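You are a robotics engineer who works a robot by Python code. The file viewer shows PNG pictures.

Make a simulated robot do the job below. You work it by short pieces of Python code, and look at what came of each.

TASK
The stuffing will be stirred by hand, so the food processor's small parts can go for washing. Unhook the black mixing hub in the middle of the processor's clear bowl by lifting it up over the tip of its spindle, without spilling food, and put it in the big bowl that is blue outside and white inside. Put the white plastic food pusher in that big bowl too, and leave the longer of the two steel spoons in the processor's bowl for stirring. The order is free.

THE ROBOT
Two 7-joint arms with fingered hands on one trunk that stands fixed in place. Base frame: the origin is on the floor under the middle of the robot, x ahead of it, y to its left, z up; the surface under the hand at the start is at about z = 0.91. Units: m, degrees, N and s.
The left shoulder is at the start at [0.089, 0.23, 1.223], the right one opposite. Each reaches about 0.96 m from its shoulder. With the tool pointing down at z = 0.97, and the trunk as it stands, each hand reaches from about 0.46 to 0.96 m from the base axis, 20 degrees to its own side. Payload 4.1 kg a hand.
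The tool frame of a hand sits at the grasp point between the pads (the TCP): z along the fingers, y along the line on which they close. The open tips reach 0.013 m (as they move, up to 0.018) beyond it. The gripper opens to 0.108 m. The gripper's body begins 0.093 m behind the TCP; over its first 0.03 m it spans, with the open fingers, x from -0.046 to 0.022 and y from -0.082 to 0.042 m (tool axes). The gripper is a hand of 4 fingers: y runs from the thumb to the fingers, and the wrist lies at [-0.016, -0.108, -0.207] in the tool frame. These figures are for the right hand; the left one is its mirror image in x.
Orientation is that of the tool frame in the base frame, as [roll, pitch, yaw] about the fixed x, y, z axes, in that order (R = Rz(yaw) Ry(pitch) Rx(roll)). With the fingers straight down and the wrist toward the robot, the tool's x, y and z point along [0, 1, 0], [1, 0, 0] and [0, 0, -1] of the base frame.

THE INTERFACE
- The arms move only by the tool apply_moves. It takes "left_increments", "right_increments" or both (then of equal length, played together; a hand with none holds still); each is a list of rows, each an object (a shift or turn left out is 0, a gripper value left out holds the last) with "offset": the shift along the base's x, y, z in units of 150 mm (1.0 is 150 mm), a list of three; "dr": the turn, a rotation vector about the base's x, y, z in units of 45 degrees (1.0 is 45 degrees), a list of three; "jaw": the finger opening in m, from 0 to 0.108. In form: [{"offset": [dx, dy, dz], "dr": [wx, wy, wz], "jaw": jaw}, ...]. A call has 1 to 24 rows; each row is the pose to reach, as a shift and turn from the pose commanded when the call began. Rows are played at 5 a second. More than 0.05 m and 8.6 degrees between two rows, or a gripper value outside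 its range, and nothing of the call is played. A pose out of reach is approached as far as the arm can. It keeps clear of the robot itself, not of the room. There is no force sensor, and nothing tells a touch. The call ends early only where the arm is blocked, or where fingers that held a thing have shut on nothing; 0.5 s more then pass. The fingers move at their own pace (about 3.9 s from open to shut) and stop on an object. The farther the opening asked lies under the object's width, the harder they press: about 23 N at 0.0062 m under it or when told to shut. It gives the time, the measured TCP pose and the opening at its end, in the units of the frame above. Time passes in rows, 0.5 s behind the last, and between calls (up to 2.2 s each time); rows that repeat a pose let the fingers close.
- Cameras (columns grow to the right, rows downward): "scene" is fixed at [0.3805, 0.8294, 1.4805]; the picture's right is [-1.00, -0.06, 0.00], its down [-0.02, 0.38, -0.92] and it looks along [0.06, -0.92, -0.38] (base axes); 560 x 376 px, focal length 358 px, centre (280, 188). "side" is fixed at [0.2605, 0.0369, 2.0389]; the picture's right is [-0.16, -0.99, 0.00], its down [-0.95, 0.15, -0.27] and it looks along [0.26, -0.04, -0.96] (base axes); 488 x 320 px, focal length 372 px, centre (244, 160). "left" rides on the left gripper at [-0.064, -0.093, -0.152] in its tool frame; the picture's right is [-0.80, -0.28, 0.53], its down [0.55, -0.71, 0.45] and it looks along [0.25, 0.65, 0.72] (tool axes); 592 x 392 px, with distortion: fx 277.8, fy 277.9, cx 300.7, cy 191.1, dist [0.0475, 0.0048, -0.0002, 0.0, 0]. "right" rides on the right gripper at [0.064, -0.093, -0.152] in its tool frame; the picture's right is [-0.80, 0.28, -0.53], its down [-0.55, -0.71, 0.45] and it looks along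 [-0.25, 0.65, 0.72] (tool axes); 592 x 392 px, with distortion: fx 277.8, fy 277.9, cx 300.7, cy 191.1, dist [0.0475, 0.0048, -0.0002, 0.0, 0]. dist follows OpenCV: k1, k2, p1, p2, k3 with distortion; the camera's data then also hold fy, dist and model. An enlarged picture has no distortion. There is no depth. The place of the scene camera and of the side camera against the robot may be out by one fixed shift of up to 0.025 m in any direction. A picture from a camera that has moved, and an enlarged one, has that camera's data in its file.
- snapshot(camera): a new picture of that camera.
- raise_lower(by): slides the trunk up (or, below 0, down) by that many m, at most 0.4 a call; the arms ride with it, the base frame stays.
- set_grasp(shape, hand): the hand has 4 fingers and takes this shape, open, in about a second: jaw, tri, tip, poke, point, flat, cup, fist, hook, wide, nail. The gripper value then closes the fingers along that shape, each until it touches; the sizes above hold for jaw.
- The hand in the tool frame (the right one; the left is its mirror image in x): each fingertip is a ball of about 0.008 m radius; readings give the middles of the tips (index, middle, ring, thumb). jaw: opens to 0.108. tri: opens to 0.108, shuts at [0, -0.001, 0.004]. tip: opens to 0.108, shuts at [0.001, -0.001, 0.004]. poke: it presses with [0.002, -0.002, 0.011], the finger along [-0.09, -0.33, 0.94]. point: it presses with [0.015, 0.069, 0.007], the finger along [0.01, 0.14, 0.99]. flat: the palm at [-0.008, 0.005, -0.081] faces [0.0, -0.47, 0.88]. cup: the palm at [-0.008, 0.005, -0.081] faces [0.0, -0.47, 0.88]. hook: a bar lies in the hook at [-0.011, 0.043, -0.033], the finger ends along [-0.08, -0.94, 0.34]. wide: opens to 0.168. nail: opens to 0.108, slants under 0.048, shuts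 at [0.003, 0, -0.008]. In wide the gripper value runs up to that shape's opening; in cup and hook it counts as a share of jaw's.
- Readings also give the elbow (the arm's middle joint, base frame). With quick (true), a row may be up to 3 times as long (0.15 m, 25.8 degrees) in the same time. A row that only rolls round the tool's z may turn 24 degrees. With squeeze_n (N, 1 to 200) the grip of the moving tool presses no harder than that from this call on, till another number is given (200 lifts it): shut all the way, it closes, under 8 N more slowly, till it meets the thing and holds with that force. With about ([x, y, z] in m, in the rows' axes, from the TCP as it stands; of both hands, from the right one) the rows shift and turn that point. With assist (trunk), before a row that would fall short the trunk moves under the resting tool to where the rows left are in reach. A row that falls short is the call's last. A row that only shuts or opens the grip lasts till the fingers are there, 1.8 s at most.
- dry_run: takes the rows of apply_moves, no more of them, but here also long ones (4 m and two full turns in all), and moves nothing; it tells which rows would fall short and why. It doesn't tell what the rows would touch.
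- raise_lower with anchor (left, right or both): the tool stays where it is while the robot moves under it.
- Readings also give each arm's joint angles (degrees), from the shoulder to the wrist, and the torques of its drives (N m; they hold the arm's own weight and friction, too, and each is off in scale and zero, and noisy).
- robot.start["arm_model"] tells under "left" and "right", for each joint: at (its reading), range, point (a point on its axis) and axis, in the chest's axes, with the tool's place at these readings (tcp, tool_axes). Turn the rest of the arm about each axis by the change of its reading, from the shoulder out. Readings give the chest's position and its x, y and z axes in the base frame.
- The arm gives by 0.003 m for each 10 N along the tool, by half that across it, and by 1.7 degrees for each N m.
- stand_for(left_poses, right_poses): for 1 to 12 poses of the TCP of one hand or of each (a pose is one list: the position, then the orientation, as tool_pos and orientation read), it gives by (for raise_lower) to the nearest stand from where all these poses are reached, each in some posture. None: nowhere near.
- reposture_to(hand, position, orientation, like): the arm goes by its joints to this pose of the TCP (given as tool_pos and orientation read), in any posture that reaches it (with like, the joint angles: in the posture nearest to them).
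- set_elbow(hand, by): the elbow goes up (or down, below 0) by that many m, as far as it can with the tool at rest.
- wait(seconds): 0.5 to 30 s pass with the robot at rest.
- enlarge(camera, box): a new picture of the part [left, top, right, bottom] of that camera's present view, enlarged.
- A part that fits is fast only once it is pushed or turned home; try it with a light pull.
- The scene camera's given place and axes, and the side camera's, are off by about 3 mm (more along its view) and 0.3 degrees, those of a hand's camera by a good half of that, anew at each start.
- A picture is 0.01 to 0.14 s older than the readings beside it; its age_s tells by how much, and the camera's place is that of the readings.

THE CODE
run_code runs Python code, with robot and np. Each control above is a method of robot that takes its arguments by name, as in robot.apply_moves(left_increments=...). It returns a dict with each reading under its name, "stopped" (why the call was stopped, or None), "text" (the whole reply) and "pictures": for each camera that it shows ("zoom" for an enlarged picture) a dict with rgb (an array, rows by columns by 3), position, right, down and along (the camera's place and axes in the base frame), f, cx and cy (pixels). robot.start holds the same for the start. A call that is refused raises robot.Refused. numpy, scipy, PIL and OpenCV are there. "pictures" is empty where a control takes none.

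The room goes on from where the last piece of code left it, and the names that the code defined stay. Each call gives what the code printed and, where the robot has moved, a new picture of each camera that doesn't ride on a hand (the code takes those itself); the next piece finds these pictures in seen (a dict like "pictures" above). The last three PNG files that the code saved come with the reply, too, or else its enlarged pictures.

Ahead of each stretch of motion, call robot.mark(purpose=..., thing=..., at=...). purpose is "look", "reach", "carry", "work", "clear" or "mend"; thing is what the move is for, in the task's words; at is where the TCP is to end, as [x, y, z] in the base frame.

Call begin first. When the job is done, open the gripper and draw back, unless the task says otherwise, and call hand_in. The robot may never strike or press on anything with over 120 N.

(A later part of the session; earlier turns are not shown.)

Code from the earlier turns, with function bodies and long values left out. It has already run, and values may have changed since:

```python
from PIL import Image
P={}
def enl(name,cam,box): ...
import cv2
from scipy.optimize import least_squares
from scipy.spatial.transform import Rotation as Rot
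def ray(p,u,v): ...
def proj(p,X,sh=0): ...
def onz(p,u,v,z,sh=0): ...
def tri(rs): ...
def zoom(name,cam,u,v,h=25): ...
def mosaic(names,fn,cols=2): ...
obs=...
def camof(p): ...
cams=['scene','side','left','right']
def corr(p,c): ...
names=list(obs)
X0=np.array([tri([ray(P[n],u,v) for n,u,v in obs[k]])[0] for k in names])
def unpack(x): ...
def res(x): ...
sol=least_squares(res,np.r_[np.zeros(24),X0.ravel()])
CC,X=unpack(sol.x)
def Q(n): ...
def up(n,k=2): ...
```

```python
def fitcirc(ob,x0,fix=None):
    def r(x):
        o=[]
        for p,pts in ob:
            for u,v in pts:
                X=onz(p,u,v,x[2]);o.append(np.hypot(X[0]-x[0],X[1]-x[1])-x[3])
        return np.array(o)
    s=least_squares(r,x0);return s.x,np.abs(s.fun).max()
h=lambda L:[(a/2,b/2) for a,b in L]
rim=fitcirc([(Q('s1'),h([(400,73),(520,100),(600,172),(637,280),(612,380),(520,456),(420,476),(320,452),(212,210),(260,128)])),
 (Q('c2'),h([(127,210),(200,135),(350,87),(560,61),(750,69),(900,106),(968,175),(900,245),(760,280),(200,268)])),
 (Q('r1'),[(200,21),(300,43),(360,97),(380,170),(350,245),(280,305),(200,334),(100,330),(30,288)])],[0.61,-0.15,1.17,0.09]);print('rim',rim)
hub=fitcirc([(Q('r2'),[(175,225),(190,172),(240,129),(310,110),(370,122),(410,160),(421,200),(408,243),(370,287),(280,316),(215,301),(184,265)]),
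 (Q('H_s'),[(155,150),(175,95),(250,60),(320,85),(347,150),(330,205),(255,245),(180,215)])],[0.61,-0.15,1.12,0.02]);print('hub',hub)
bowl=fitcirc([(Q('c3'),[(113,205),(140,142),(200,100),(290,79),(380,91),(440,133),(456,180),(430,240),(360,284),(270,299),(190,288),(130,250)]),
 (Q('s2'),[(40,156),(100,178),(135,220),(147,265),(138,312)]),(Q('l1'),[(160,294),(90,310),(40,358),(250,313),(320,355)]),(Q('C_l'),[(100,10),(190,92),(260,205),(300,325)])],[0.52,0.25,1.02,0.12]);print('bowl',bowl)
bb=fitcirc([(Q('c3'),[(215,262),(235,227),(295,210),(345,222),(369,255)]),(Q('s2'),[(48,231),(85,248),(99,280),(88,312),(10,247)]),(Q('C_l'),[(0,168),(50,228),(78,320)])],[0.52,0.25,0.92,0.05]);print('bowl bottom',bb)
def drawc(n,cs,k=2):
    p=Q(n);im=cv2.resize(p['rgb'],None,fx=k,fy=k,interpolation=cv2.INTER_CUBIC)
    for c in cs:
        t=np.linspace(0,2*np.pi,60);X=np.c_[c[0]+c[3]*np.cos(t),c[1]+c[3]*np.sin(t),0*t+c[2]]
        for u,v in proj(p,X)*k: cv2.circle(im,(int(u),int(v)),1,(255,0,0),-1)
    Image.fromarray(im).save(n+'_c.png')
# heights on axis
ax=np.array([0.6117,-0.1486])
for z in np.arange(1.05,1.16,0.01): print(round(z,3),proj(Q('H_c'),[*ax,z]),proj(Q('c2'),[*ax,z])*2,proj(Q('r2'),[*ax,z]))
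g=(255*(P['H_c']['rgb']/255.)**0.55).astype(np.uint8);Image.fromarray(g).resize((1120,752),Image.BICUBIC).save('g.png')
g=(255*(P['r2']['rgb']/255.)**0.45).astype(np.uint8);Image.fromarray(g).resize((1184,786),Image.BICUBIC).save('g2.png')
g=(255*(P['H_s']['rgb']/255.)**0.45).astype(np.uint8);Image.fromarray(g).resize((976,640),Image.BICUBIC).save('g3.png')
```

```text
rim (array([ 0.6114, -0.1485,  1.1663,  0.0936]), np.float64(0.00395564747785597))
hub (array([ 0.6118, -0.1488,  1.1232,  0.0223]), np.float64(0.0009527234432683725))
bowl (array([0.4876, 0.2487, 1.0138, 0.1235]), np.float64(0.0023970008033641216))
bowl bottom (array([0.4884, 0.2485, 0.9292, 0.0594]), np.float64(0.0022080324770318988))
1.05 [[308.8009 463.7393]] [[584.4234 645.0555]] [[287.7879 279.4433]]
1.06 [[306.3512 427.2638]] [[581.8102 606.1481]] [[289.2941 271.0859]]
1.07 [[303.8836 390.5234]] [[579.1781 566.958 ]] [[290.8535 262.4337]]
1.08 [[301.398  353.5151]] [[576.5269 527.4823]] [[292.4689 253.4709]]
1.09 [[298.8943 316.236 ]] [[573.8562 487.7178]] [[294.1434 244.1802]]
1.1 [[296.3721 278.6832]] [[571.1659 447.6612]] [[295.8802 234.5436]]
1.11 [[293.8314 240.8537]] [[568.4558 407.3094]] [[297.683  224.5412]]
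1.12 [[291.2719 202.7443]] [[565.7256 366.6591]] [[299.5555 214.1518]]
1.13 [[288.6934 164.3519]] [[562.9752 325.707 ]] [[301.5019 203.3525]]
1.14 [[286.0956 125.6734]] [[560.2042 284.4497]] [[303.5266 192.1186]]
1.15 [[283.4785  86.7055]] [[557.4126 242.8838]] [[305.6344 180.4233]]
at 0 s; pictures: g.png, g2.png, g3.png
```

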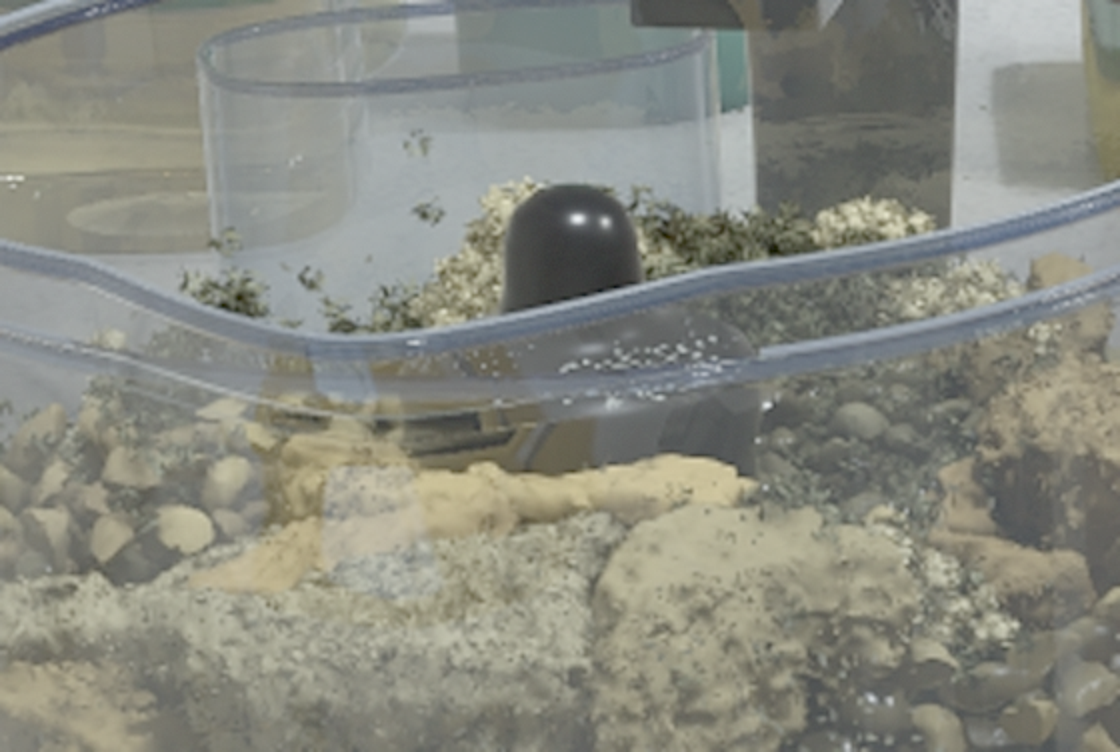

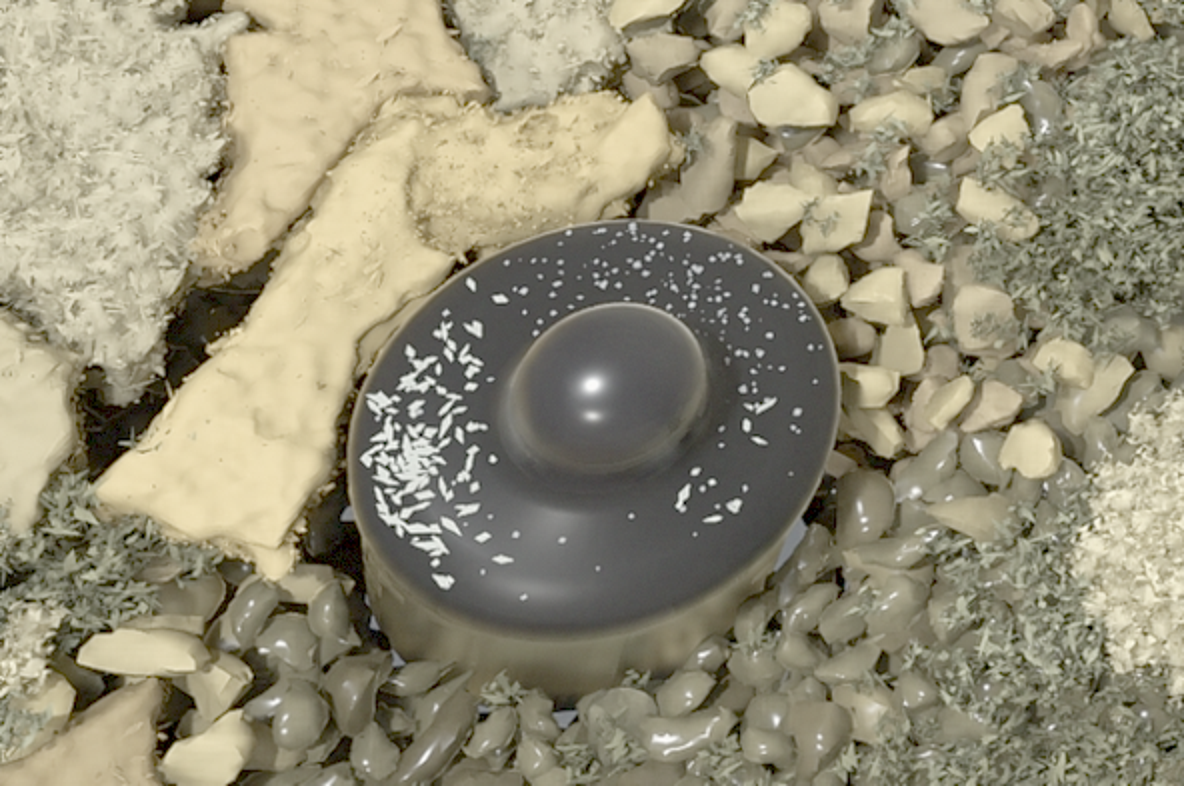

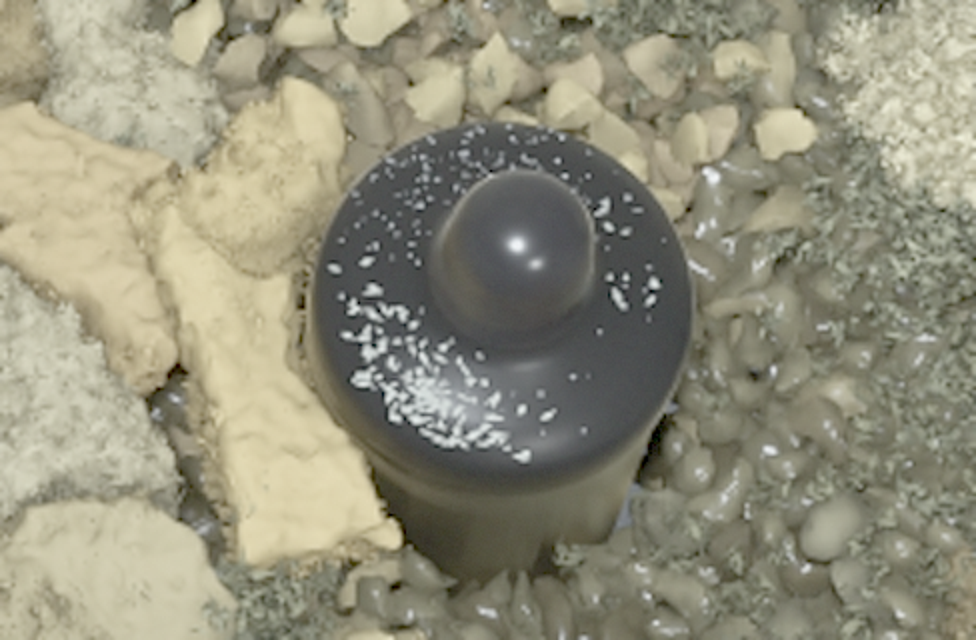

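```python
def ortho(p,xs,ys,z):
    Xg,Yg=np.meshgrid(xs,ys,indexing='ij')
    uv=proj(p,np.c_[Xg.ravel(),Yg.ravel(),np.full(Xg.size,z)]).astype(np.float32)-0.5*0
    return cv2.remap(p['rgb'],uv[:,0].reshape(Xg.shape),uv[:,1].reshape(Xg.shape),cv2.INTER_CUBIC)
def sweep(pa,pb,xs,ys,zs,sig=5):
    S=[]
    for z in zs:
        a=np.log(ortho(pa,xs,ys,z).astype(np.float32).mean(2)+15);b=np.log(ortho(pb,xs,ys,z).astype(np.float32).mean(2)+15)
        G=lambda x:cv2.GaussianBlur(x,(0,0),sig)
        ma,mb=G(a),G(b)
        S.append((G(a*b)-ma*mb)/np.sqrt(np.maximum((G(a*a)-ma**2)*(G(b*b)-mb**2),1e-7)))
    S=np.array(S);return zs[S.argmax(0)],S.max(0)
zoom('F_r','right',100,285,75);zoom('F_s','side',291,114,32)
xs=np.arange(0.70,0.523,-0.0004);ys=np.arange(-0.06,-0.237,-0.0004)
Z,Sc=sweep(Q('F_r'),Q('F_s'),xs,ys,np.arange(1.06,1.135,0.001),7)
im=cv2.resize(ortho(Q('F_r'),xs,ys,1.10),None,fx=2.4,fy=2.4,interpolation=cv2.INTER_CUBIC)
for i in range(10,len(xs),20):
    for j in range(10,len(ys),20):
        if Sc[i,j]>0.6: cv2.putText(im,'%d'%round((Z[i,j]-1)*1000),(int(j*2.4)-12,int(i*2.4)+4),0,0.45,(255,60,255),1,cv2.LINE_AA)
Image.fromarray(im).save('hm.png')
# pusher
for nm,o in {'handle far':[('P_l',253,67),('P_s',250,73),('P_c',213,85)],'handle near':[('P_l',349,230),('P_s',246,197),('P_c',350,97)],
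 'flange far':[('P_l',228,56),('P_s',250,56),('P_c',171,138)],'flange near':[('P_l',383,316),('P_s',246,256),('P_c',401,152)],
 'spoon end':[('s5',344,265),('S_c',446,148)],'spoon tip':[('s5',126,48),('S_l',14,82)],'spoon neck':[('s5',195,117),('S_l',250,167)]}.items():
    print(nm,tri([ray(Q(n),u,v) for n,u,v in o]))
print('small spoon',np.linalg.norm(onz(Q('s4'),336,71,0.918)-onz(Q('s4'),375,285,0.915)))
xs=np.arange(0.73,0.60,-0.00025);ys=np.arange(0.04,-0.06,-0.00025)
Image.fromarray(np.vstack([np.hstack([ortho(Q(n),xs,ys,z) for n in('P_l','P_s','P_c')]) for z in(1.008,1.030)])).save('po.png')
```

```text
handle far (array([ 0.6953, -0.0165,  1.0286]), [np.float64(0.0015545040532396904), np.float64(0.0011466346984350642), np.float64(0.0006931751505337563)])
handle near (array([ 0.634 , -0.0031,  1.0314]), [np.float64(0.0015311631555391795), np.float64(0.0013494933436299559), np.float64(0.0010157133825487933)])
flange far (array([ 0.7169, -0.0208,  1.0002]), [np.float64(0.003814882682940832), np.float64(0.002901300722254097), np.float64(0.0019418198702025953)])
flange near (array([0.6143, 0.0007, 1.0082]), [np.float64(0.002209156660383257), np.float64(0.0015421447722930852), np.float64(0.0020980590760473748)])
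spoon end (array([ 0.4263, -0.0248,  0.9371]), [np.float64(0.0002782642417026698), np.float64(0.0002782642417026297)])
spoon tip (array([0.5798, 0.0859, 0.938 ]), [np.float64(0.0005246653571614349), np.float64(0.000524665357161449)])
spoon neck (array([0.5289, 0.05  , 0.9422]), [np.float64(0.00027125339246577375), np.float64(0.00027125339246592646)])
small spoon 0.13947177850278075
at 0 s; pictures: hm.png, po.png
```

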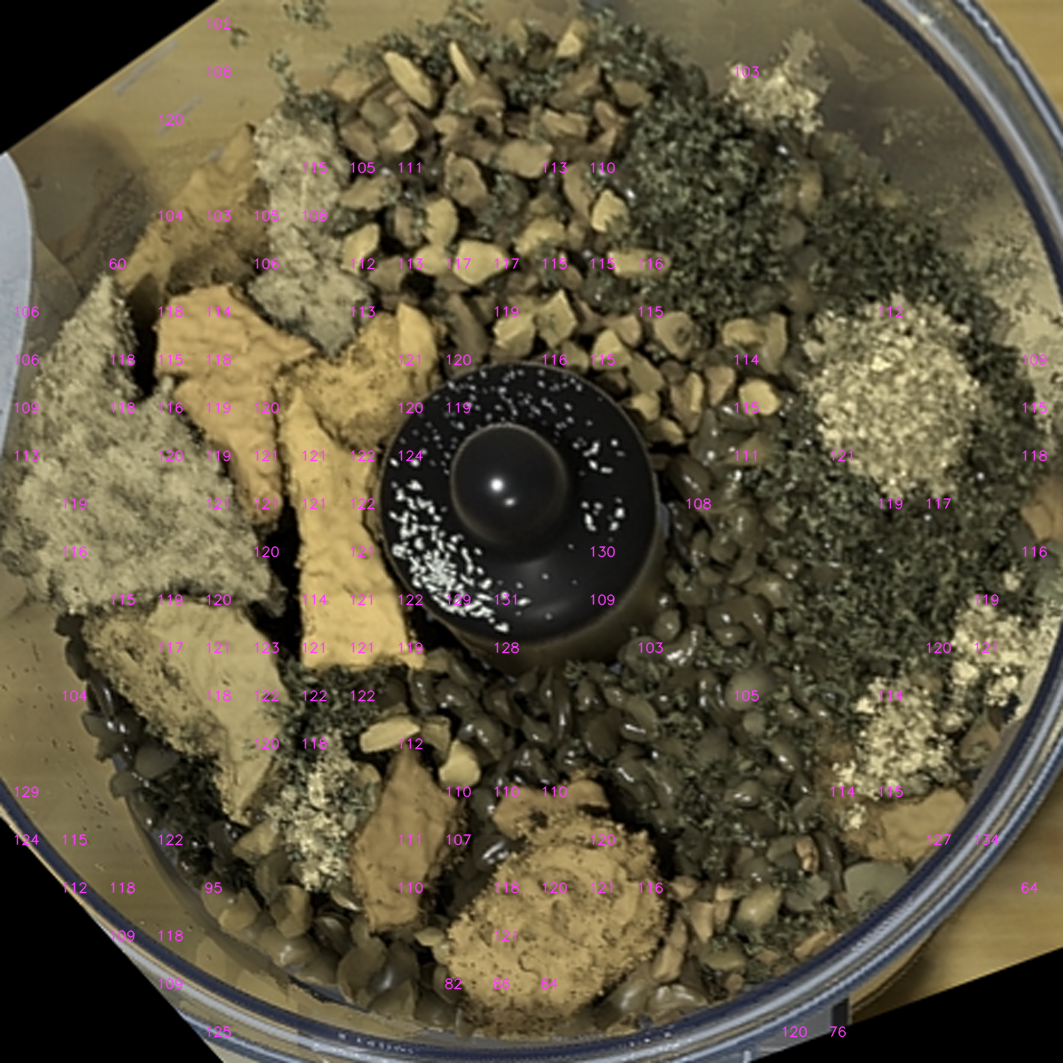

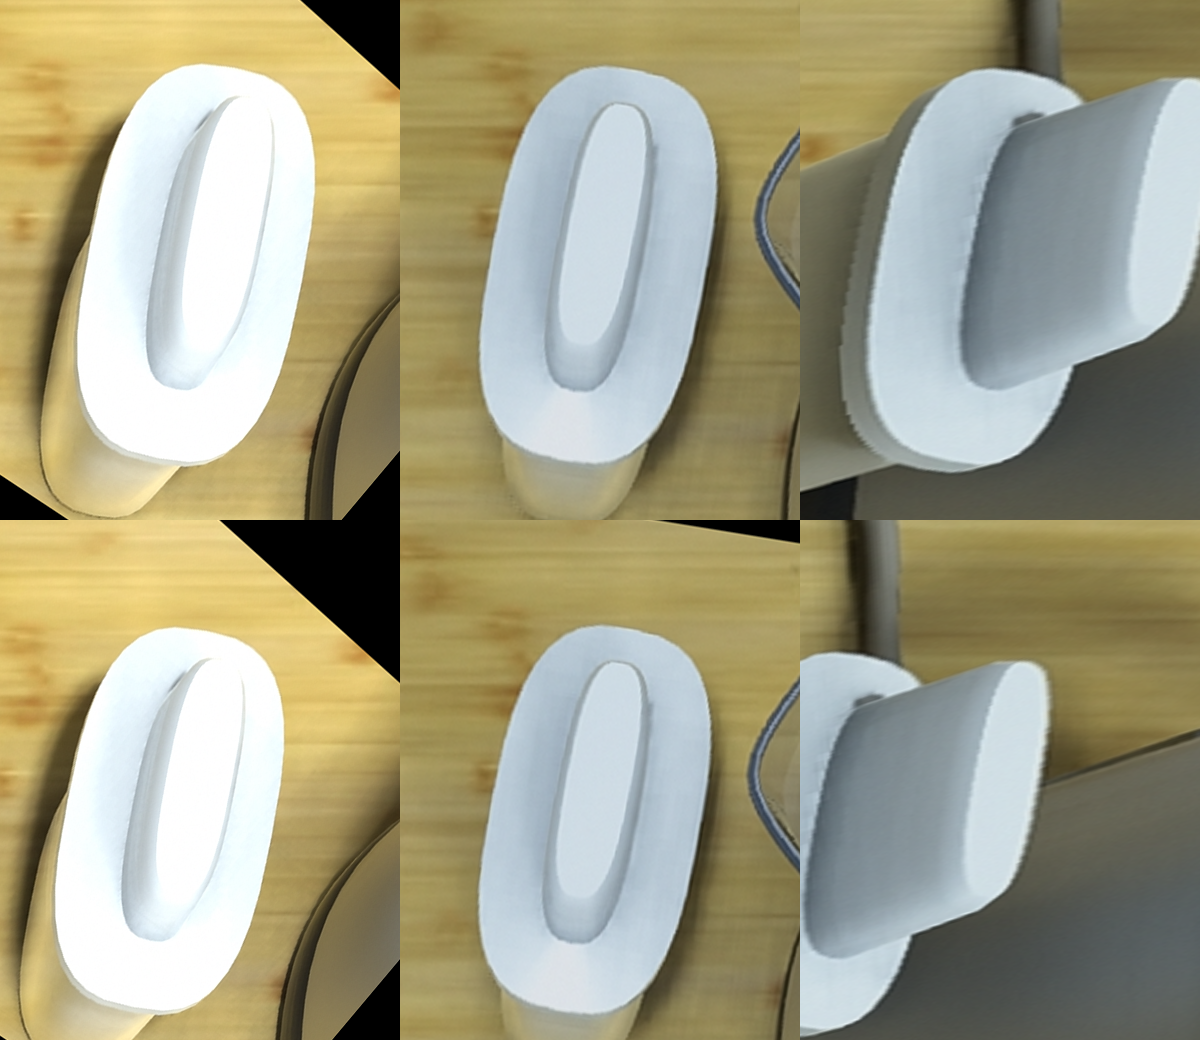

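```python
from scipy.spatial.transform import Slerp
from scipy.interpolate import BSpline
def RD(yaw): return Rot.from_euler('xyz',[180,0,yaw],degrees=True)
st={'r':robot.start}
cmd={'p':np.array(robot.start['left_tool_pos']),'R':Rot.from_euler('xyz',robot.start['left_orientation'],degrees=True),'j':0.108}
def row(p,R,j=None):
    d={'offset':((np.array(p)-cmd['p'])/0.15).tolist(),'dr':(np.degrees((R*cmd['R'].inv()).as_rotvec())/45).tolist()}
    if j is not None: d['jaw']=float(j)
    return d
def dry(poses):
    r=robot.dry_run(left_increments=[row(*q) for q in poses]);print(r['text']);return r
def show(r):
    print('stopped',r.get('stopped'),'t',r['time_s'])
    for k in('left_tool_pos','left_orientation','left_width','left_fingertips','left_joint angles','left_joint torques','left_elbow','chest position'): print(k,r.get(k))
def play(poses,**kw):
    r=robot.apply_moves(left_increments=[row(*q) for q in poses],**kw);st['r']=r
    if r['stopped']:
        print(r['text']);cmd['p']=np.array(r['left_tool_pos']);cmd['R']=Rot.from_euler('xyz',r['left_orientation'],degrees=True)
    else:
        cmd['p']=np.array(poses[-1][0],float);cmd['R']=poses[-1][1];show(r)
    if len(poses[-1])>2 and poses[-1][2] is not None: cmd['j']=poses[-1][2]
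    return r
def path(ctrl,R1=None,j=None,n=None,v=0.035,w=6.5,rspan=(0,1),p0=None,R0=None):
    "smooth B-spline through start ... end, eased"
    p0=cmd['p'] if p0 is None else p0;R0=cmd['R'] if R0 is None else R0
    R1=R0 if R1 is None else R1
    c=np.array([p0]+[np.array(x,float) for x in ctrl]);k=min(2,len(c)-1)
    t=np.r_[[0]*k,np.linspace(0,1,len(c)-k+1),[1]*k]
    pts=BSpline(t,c,k)(np.linspace(0,1,400));s=np.r_[0,np.cumsum(np.linalg.norm(np.diff(pts,axis=0),axis=1))];L=s[-1]
    ang=np.degrees((R1*R0.inv()).magnitude())
    if n is None: n=int(np.clip(np.ceil(1.3*max(L/v,ang/w/(rspan[1]-rspan[0]))),2,24))
    vel=np.minimum(1,np.minimum(np.arange(n)+0.8,n-np.arange(n)-0.4)/(0.25*n+0.01));u=np.cumsum(vel)/vel.sum()
    sl=Slerp([0,1],Rot.concatenate([R0,R1]))
    out=[]
    for a in u:
        p=np.array([np.interp(a*L,s,pts[:,i]) for i in range(3)]) if L>1e-6 else c[-1]
        out.append((p,sl(float(np.clip((a-rspan[0])/(rspan[1]-rspan[0]),0,1))),j))
    return out
HUB=np.array([0.6117,-0.1487])
for yaw in(45,):
    dry([([*HUB,1.21],RD(yaw)),([*HUB,1.143],RD(yaw)),([*HUB,1.30],RD(yaw)),([0.49,0.27,1.2],RD(yaw)),([0.49,0.27,1.01],RD(yaw)),([0.49,0.27,1.12],RD(yaw)),
     ([0.664,-0.01,1.1],RD(-10)),([0.664,-0.01,1.025],RD(-10)),([0.664,0.03,1.15],RD(-10)),([0.49,0.22,1.15],RD(20)),([0.49,0.22,1.02],RD(20)),([0.51,0.036,1.1],RD(36)),([0.51,0.036,0.94],RD(36))])
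```

```text
every row is in reach
left fingertips at the last pose, as now bent (base frame): [[0.536, -0.018, 0.937], [0.552, -0.006, 0.937], [0.567, 0.003, 0.941], [0.478, 0.091, 0.938]]
at 0 s; pictures: scene, side
```

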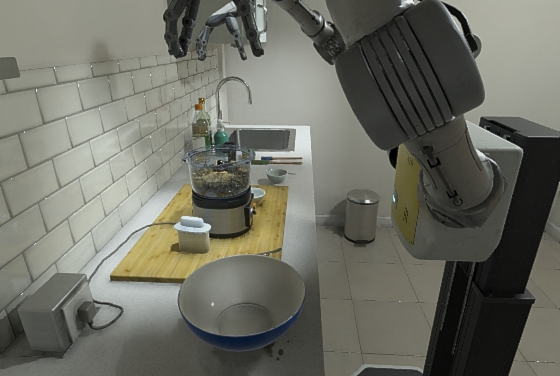

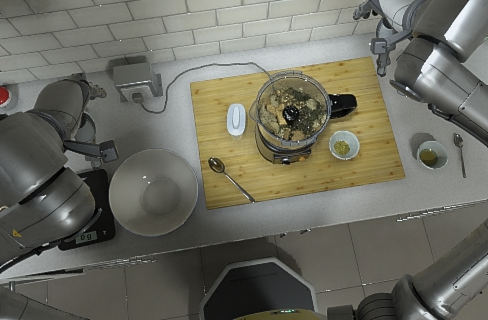

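```python
robot.mark(purpose='reach',thing='black mixing hub',at=[*HUB,1.143])
r=robot.set_grasp(shape='tri',hand='left');show(r)
r=play(path([[0.605,-0.125,1.31],[*HUB,1.195]],RD(45),j=0.036,n=17))
def snap(name,cam):
    p=robot.snapshot(camera=cam)['pictures'][cam];P[name]=p;return p
snap('L1','left');up('L1')
def zat(name,cam,X,h=30):
    p=robot.snapshot(camera=cam)['pictures'][cam]
    if cam in('scene','side'): p=corr(p,CC[cam])
    u,v=proj(p,X)[0];return zoom(name,cam,u,v,h)
zat('L1z','left',[*HUB,1.16],70);zat('C1z','scene',[*HUB,1.18],32);zat('S1z','side',[*HUB,1.17],32)
mosaic(['L1z','C1z','S1z'],'mA.png')
```

```text
stopped None t 0.9
left_tool_pos [0.5114, 0.2338, 1.4532]
left_orientation [-179.8, -0.1, 90.1]
left_width 0.1055
left_fingertips [[-0.0097, 0.0611, 0.0037], [0.009, 0.0611, 0.0037], [0.0281, -0.0073, -0.0567], [0.0066, -0.0605, 0.0027]]
left_joint angles [119.1, 73.9, -53.5, 105.9, 102.5, -108.4, 62.9]
left_joint torques [15.15, -1.16, 5.52, -3.97, -1.3, 0.38, 0.09]
left_elbow [0.2828, 0.4836, 1.4389]
chest position [0.0037, 0.0001, 1.1919]
stopped None t 5.4
left_tool_pos [0.6095, -0.1459, 1.1967]
left_orientation [179.8, -0.1, 45.1]
left_width 0.0355
left_fingertips [[-0.0089, 0.0252, 0.0055], [0.0097, 0.0247, 0.004], [0.0268, -0.0078, -0.06], [0.0018, -0.0258, 0.0029]]
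left_joint angles [102.5, 31.7, -66.1, 99.6, 79.6, -71.2, 49.4]
left_joint torques [22.9, 8.43, 9.36, -1.9, -1.38, 0.47, 0.12]
left_elbow [0.4581, 0.268, 1.3291]
chest position [0.0046, -0.002, 1.1913]
at 5 s; pictures: scene, side, L1_up.png, mA.png
```

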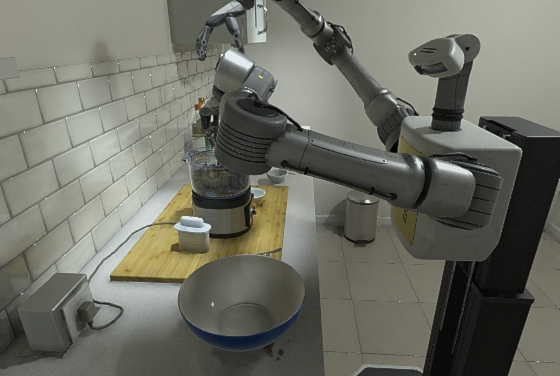

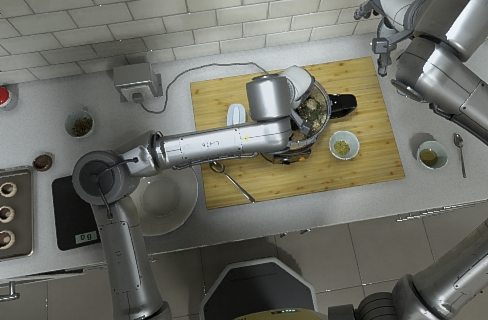

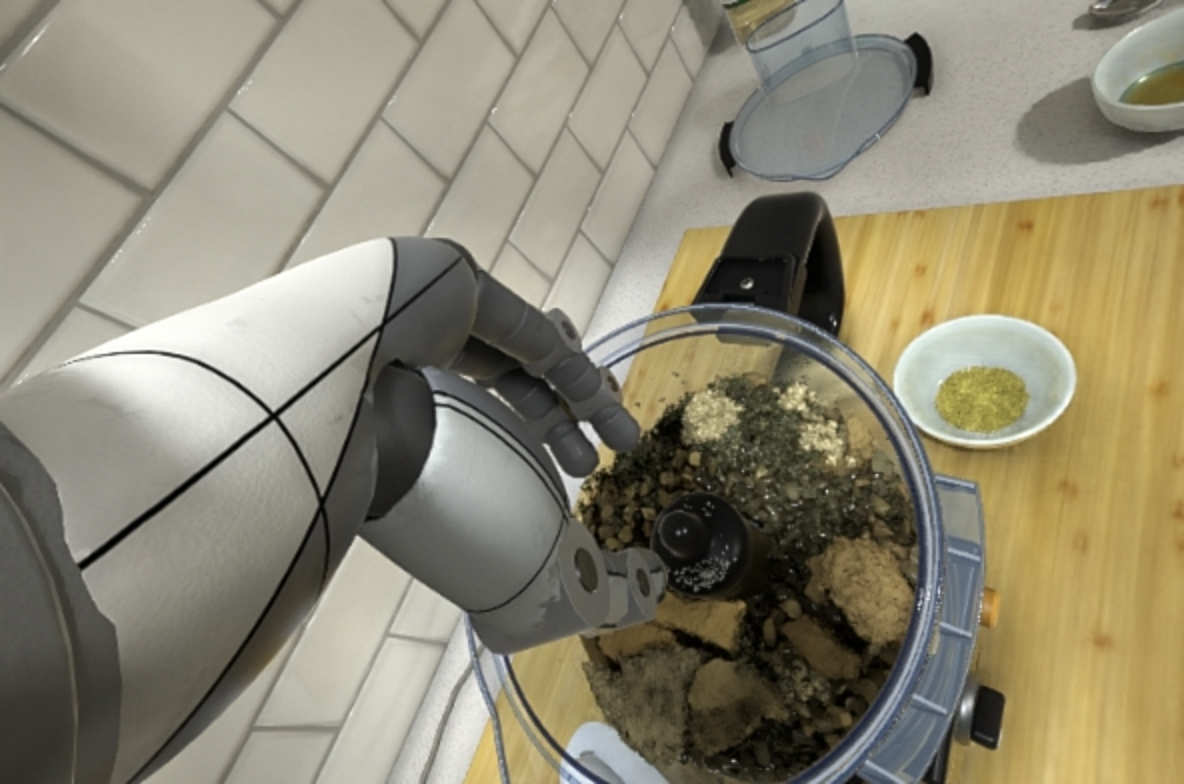

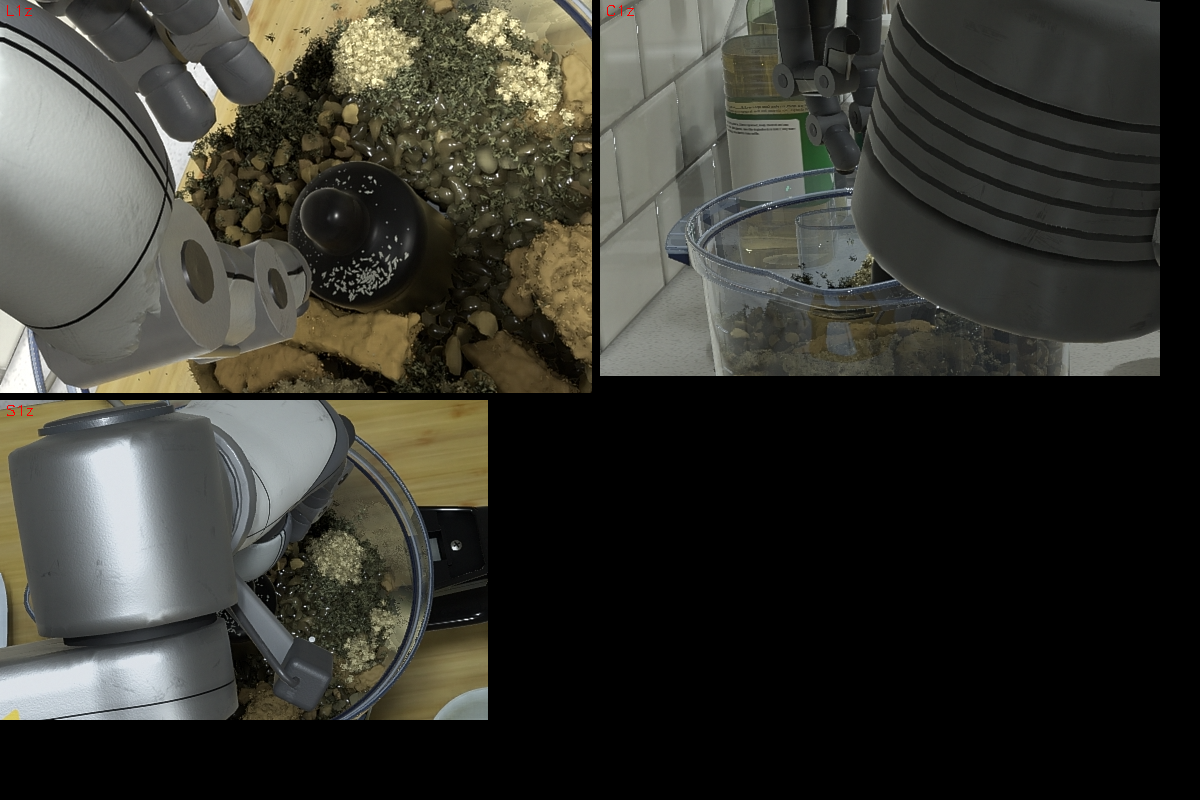

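```python
r=robot.snapshot(camera='left');print(r.keys());print(r['text'])
def ov(p,cs=[],pts=[],k=2,gam=0.6,fn='ov.png'):
    im=cv2.resize((255*(p['rgb']/255.)**gam).astype(np.uint8),None,fx=k,fy=k,interpolation=cv2.INTER_CUBIC)
    for c in cs:
        t=np.linspace(0,2*np.pi,40);X=np.c_[c[0]+c[3]*np.cos(t),c[1]+c[3]*np.sin(t),0*t+c[2]]
        for u,v in proj(p,X)*k: cv2.circle(im,(int(u),int(v)),1,(255,0,0),-1)
    for X in pts:
        u,v=proj(p,X)[0]*k;cv2.drawMarker(im,(int(u),int(v)),(0,255,0),cv2.MARKER_CROSS,9,1)
    if fn: Image.fromarray(im).save(fn)
    return im
p=zat('L1k','left',[*HUB,1.133],36);print({a:b for a,b in p.items() if a!='rgb'})
ov(p,[[*HUB,1.124,0.0223],[*HUB,1.141,0.0083],[*HUB,1.130,0.009]],[[*HUB,1.148]],gam=0.45)
p=zat('R1k','right',[*HUB,1.16],50)
ov(p,[[*HUB,1.124,0.0223]],[[*HUB,1.148]],fn='ov2.png');
```

```text
dict_keys(['stopped', 'text', 'taken', 'pictures'])
taken
{'position': array([ 0.4975, -0.1269,  1.3484]), 'right': array([-0.7624, -0.3643, -0.5348]), 'down': array([-0.1095,  0.8872, -0.4483]), 'along': array([ 0.6378, -0.2831, -0.7163]), 'f': 1517.8, 'cx': 63.7, 'cy': -220.7, 'age_s': 0.04}
at 5 s; pictures: ov.png, ov2.png
```

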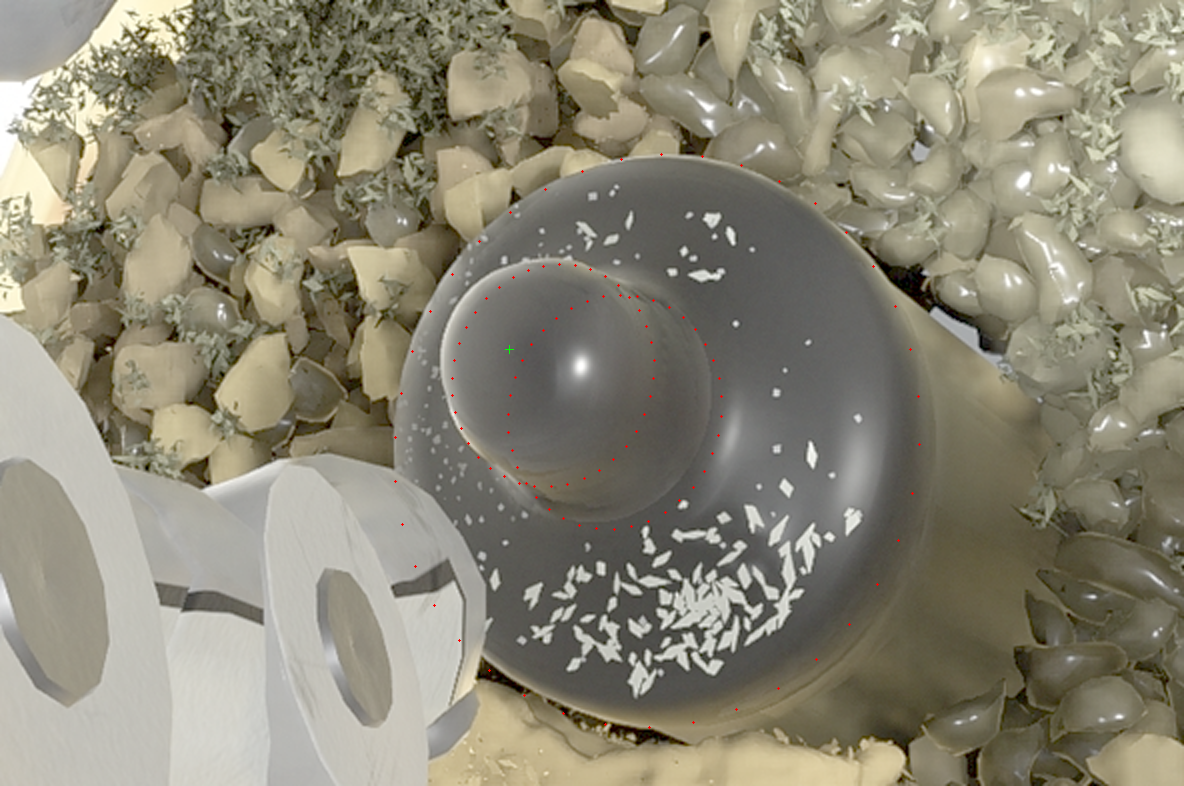

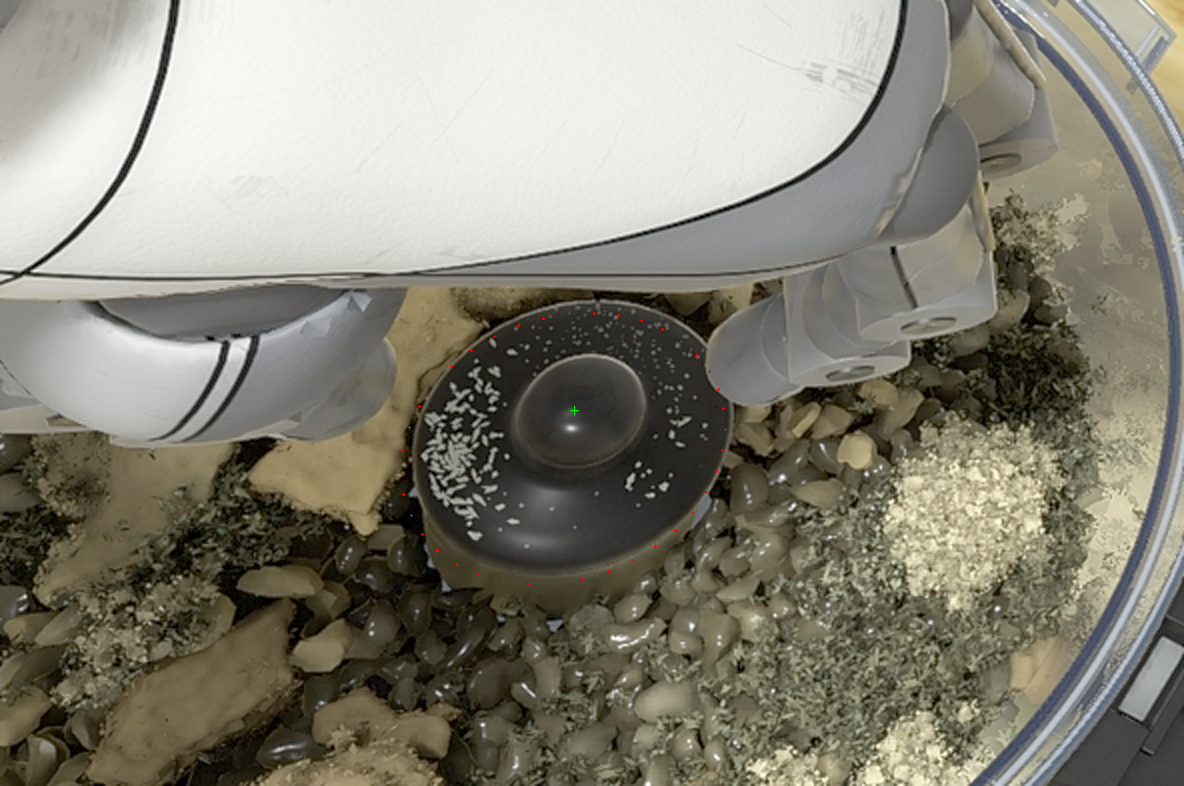

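```python
def sync(): cmd['p']=np.array(st['r']['left_tool_pos'])
sync()
G=np.array([0.6108,-0.1484,1.1425])
robot.mark(purpose='reach',thing='black mixing hub',at=G.tolist())
r=play(path([[G[0],G[1],1.17],G],n=6))
def tips(r=None):
    r=r or st['r'];R=Rot.from_euler('xyz',r['left_orientation'],degrees=True)
    return np.array(r['left_tool_pos'])+R.apply(r['left_fingertips'])
print(tips())
p=zat('L2k','left',[*HUB,1.14],75)
ov(p,[[*HUB,1.124,0.0223],[*HUB,1.141,0.0083],[*HUB,1.130,0.009]],[[*HUB,1.148]]+list(tips()),gam=0.6)
zat('C2z','scene',[*HUB,1.15],20);ov(Q('C2z'),[],list(tips()),fn='ov2.png');
```

```text
stopped None t 6.9
left_tool_pos [0.6092, -0.1506, 1.1414]
left_orientation [179.9, -0.1, 45.1]
left_width 0.0355
left_fingertips [[-0.0089, 0.0252, 0.0055], [0.0097, 0.0247, 0.004], [0.0268, -0.0078, -0.06], [0.0018, -0.0258, 0.0029]]
left_joint angles [97.9, 30.6, -69.0, 102.4, 73.4, -68.8, 52.4]
left_joint torques [23.58, 7.47, 9.61, -1.79, -1.45, 0.56, 0.05]
left_elbow [0.465, 0.2717, 1.2918]
chest position [0.0048, -0.002, 1.1913]
[[ 0.6208 -0.1747  1.1359]
 [ 0.6336 -0.1612  1.1375]
 [ 0.6224 -0.1261  1.2014]
 [ 0.5922 -0.1311  1.1385]]
at 7 s; pictures: scene, side, ov.png, ov2.png
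```

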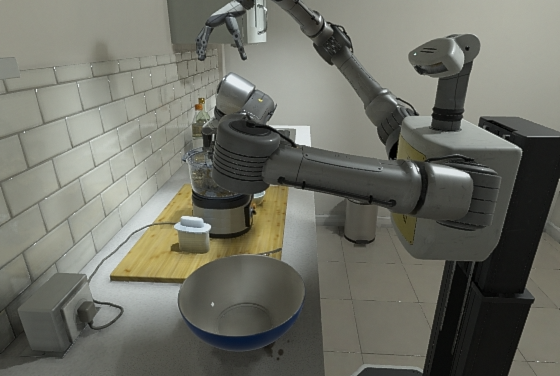

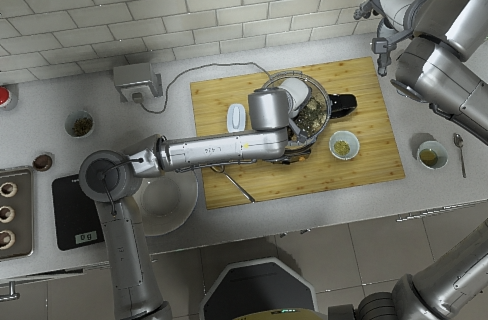

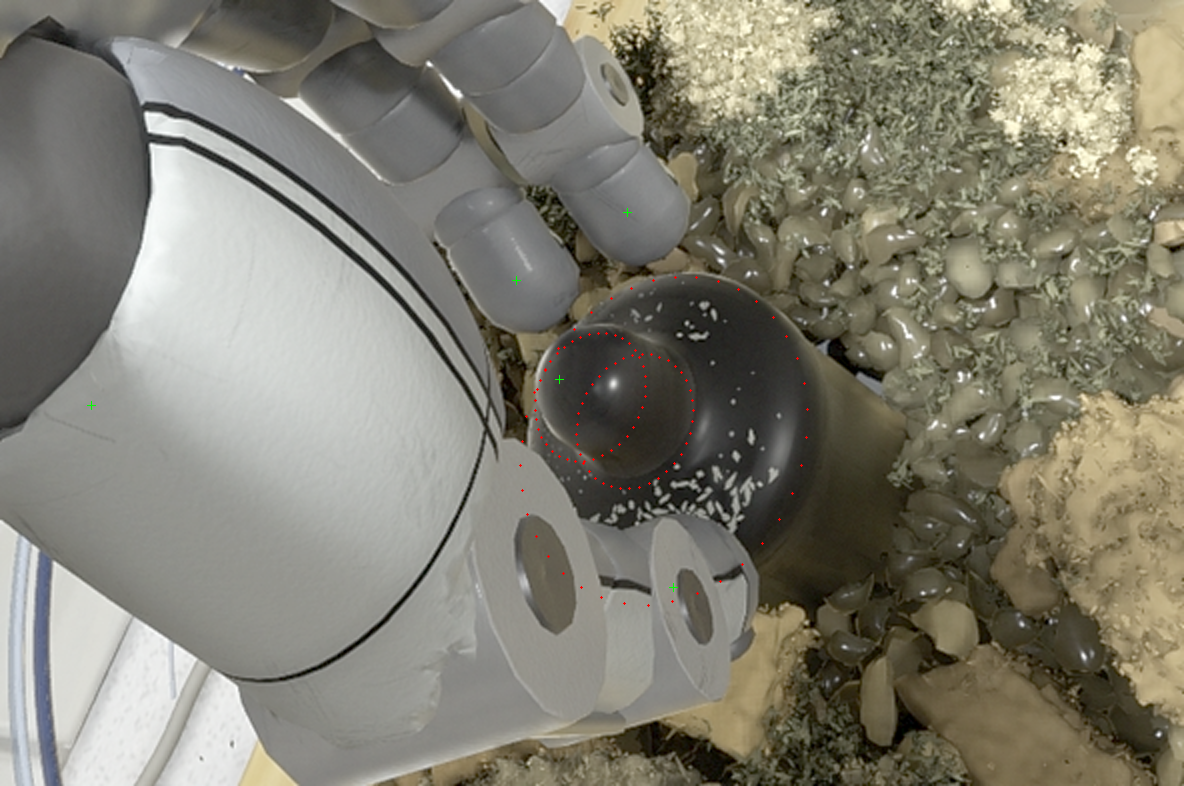

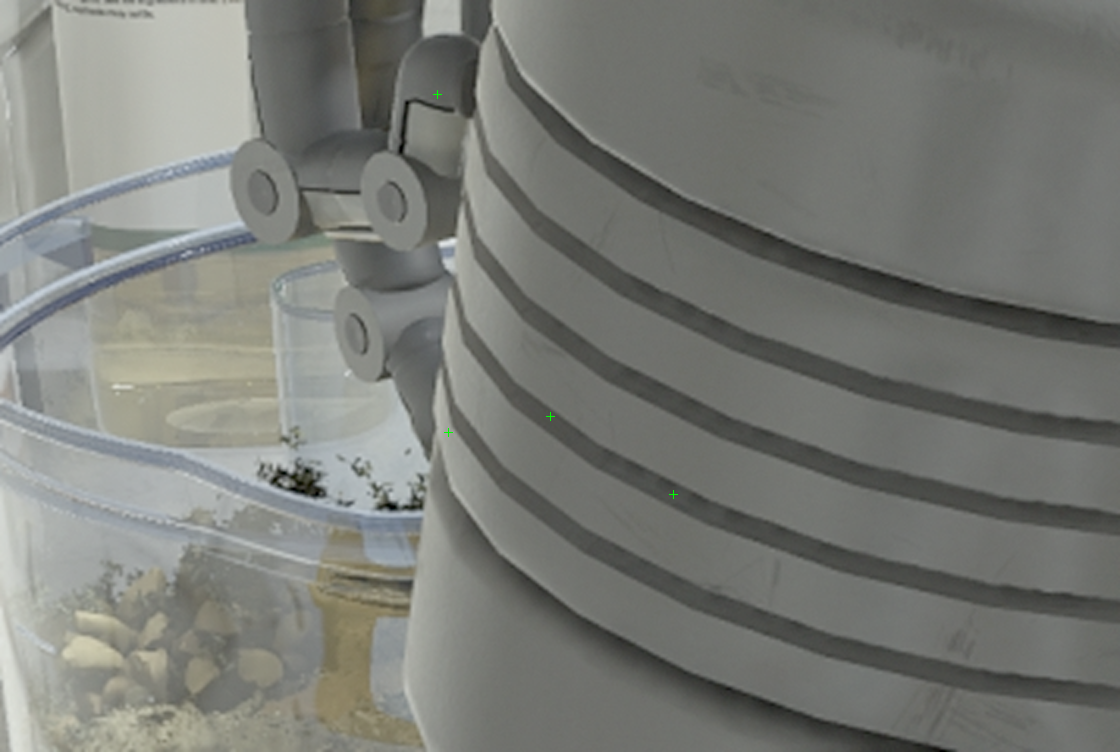

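```python
sync()
G=np.array([0.6107,-0.1490,1.1419])
R=cmd['R']
r=play([(G,R,0.028),(G,R,0.0),(G,R,0.0)],squeeze_n=16)
print(tips())
p=zat('L3k','left',[*HUB,1.14],75)
ov(p,[[*HUB,1.124,0.0223],[*HUB,1.141,0.0083],[*HUB,1.130,0.009]],[[*HUB,1.148]]+list(tips()),gam=0.6);
```

```text
stopped None t 9.4
left_tool_pos [0.6123, -0.1486, 1.1416]
left_orientation [179.8, -0.1, 45.1]
left_width 0.0092
left_fingertips [[-0.0099, 0.0112, 0.0036], [0.0092, 0.0126, 0.004], [0.0272, -0.0069, -0.0671], [-0.0006, -0.0113, 0.0027]]
left_joint angles [97.8, 30.8, -68.9, 102.3, 73.5, -68.7, 52.1]
left_joint torques [23.75, 8.33, 9.42, -1.42, -1.17, 0.32, 0.07]
left_elbow [0.4665, 0.2745, 1.2908]
chest position [0.0047, -0.0022, 1.1913]
[[ 0.6133 -0.1635  1.138 ]
 [ 0.6277 -0.151   1.1377]
 [ 0.6264 -0.1244  1.2087]
 [ 0.6039 -0.1411  1.1389]]
at 10 s; pictures: scene, side, ov.png
```

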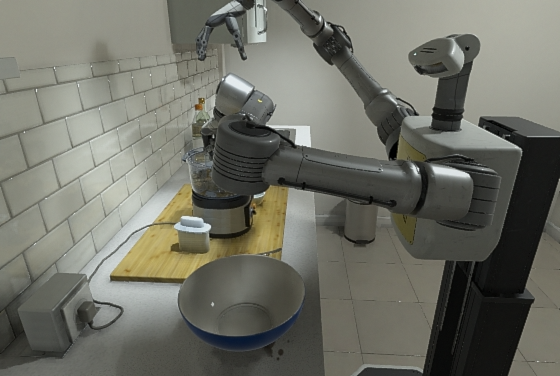

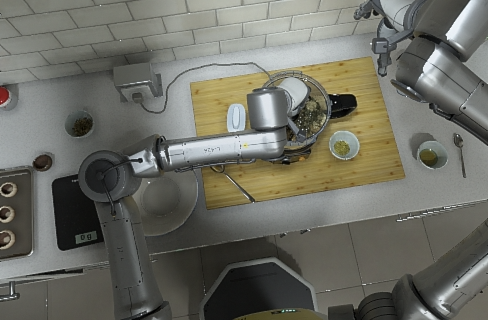

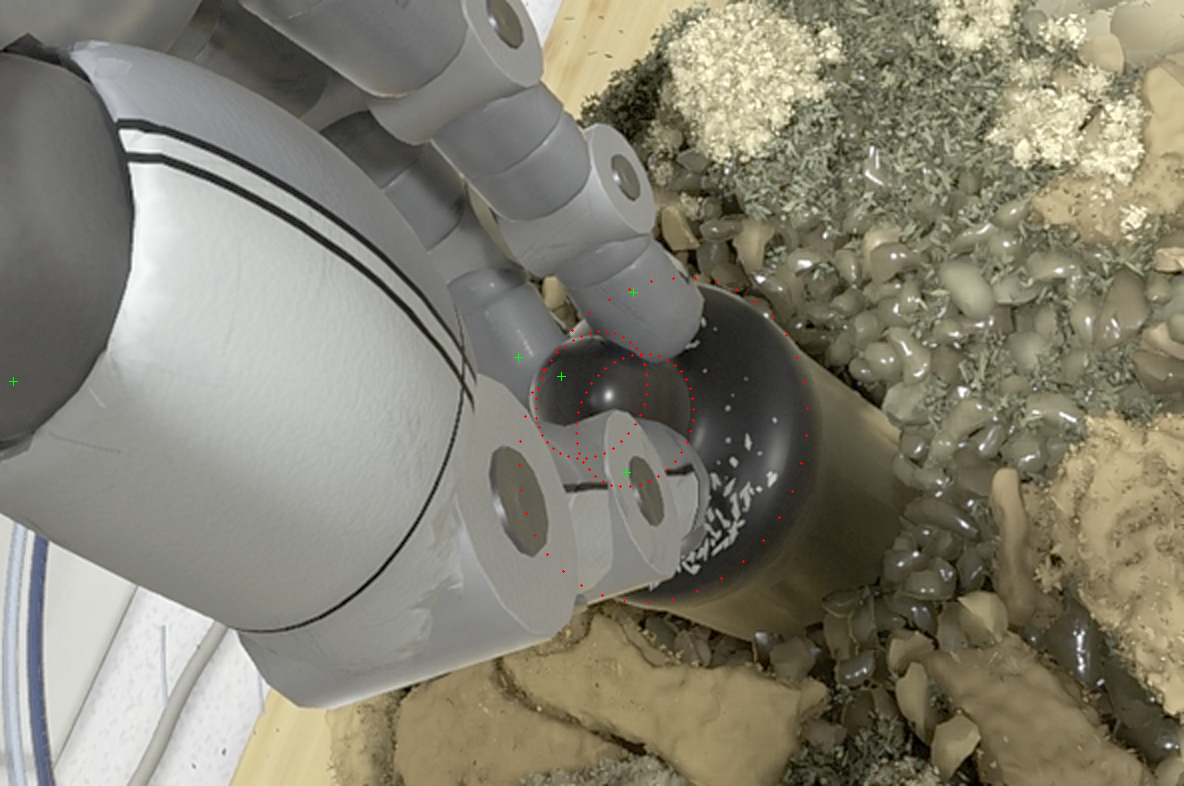

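```python
robot.mark(purpose='work',thing='black mixing hub',at=[G[0],G[1],1.29])
r=play(path([G+[0,0,0.03]],n=8))
p=zat('L4k','left',[*HUB,1.15],110)
ov(p,gam=0.7);
snap('L4','left');up('L4')
zat('C4z','scene',[*HUB,1.11],36);up('C4z')
```

```text
stopped None t 11.9
left_tool_pos [0.6135, -0.147, 1.1718]
left_orientation [179.8, 0.0, 45.1]
left_width 0.0102
left_fingertips [[-0.0096, 0.0104, 0.0035], [0.0093, 0.0132, 0.0041], [0.0271, -0.0038, -0.071], [-0.0013, -0.0107, 0.0021]]
left_joint angles [100.1, 31.1, -66.9, 100.4, 76.8, -70.4, 50.2]
left_joint torques [23.75, 8.5, 9.42, -2.0, -1.46, 0.48, 0.09]
left_elbow [0.4639, 0.2697, 1.3107]
chest position [0.0047, -0.0021, 1.1913]
at 12 s; pictures: scene, side, ov.png, L4_up.png, C4z_up.png
```

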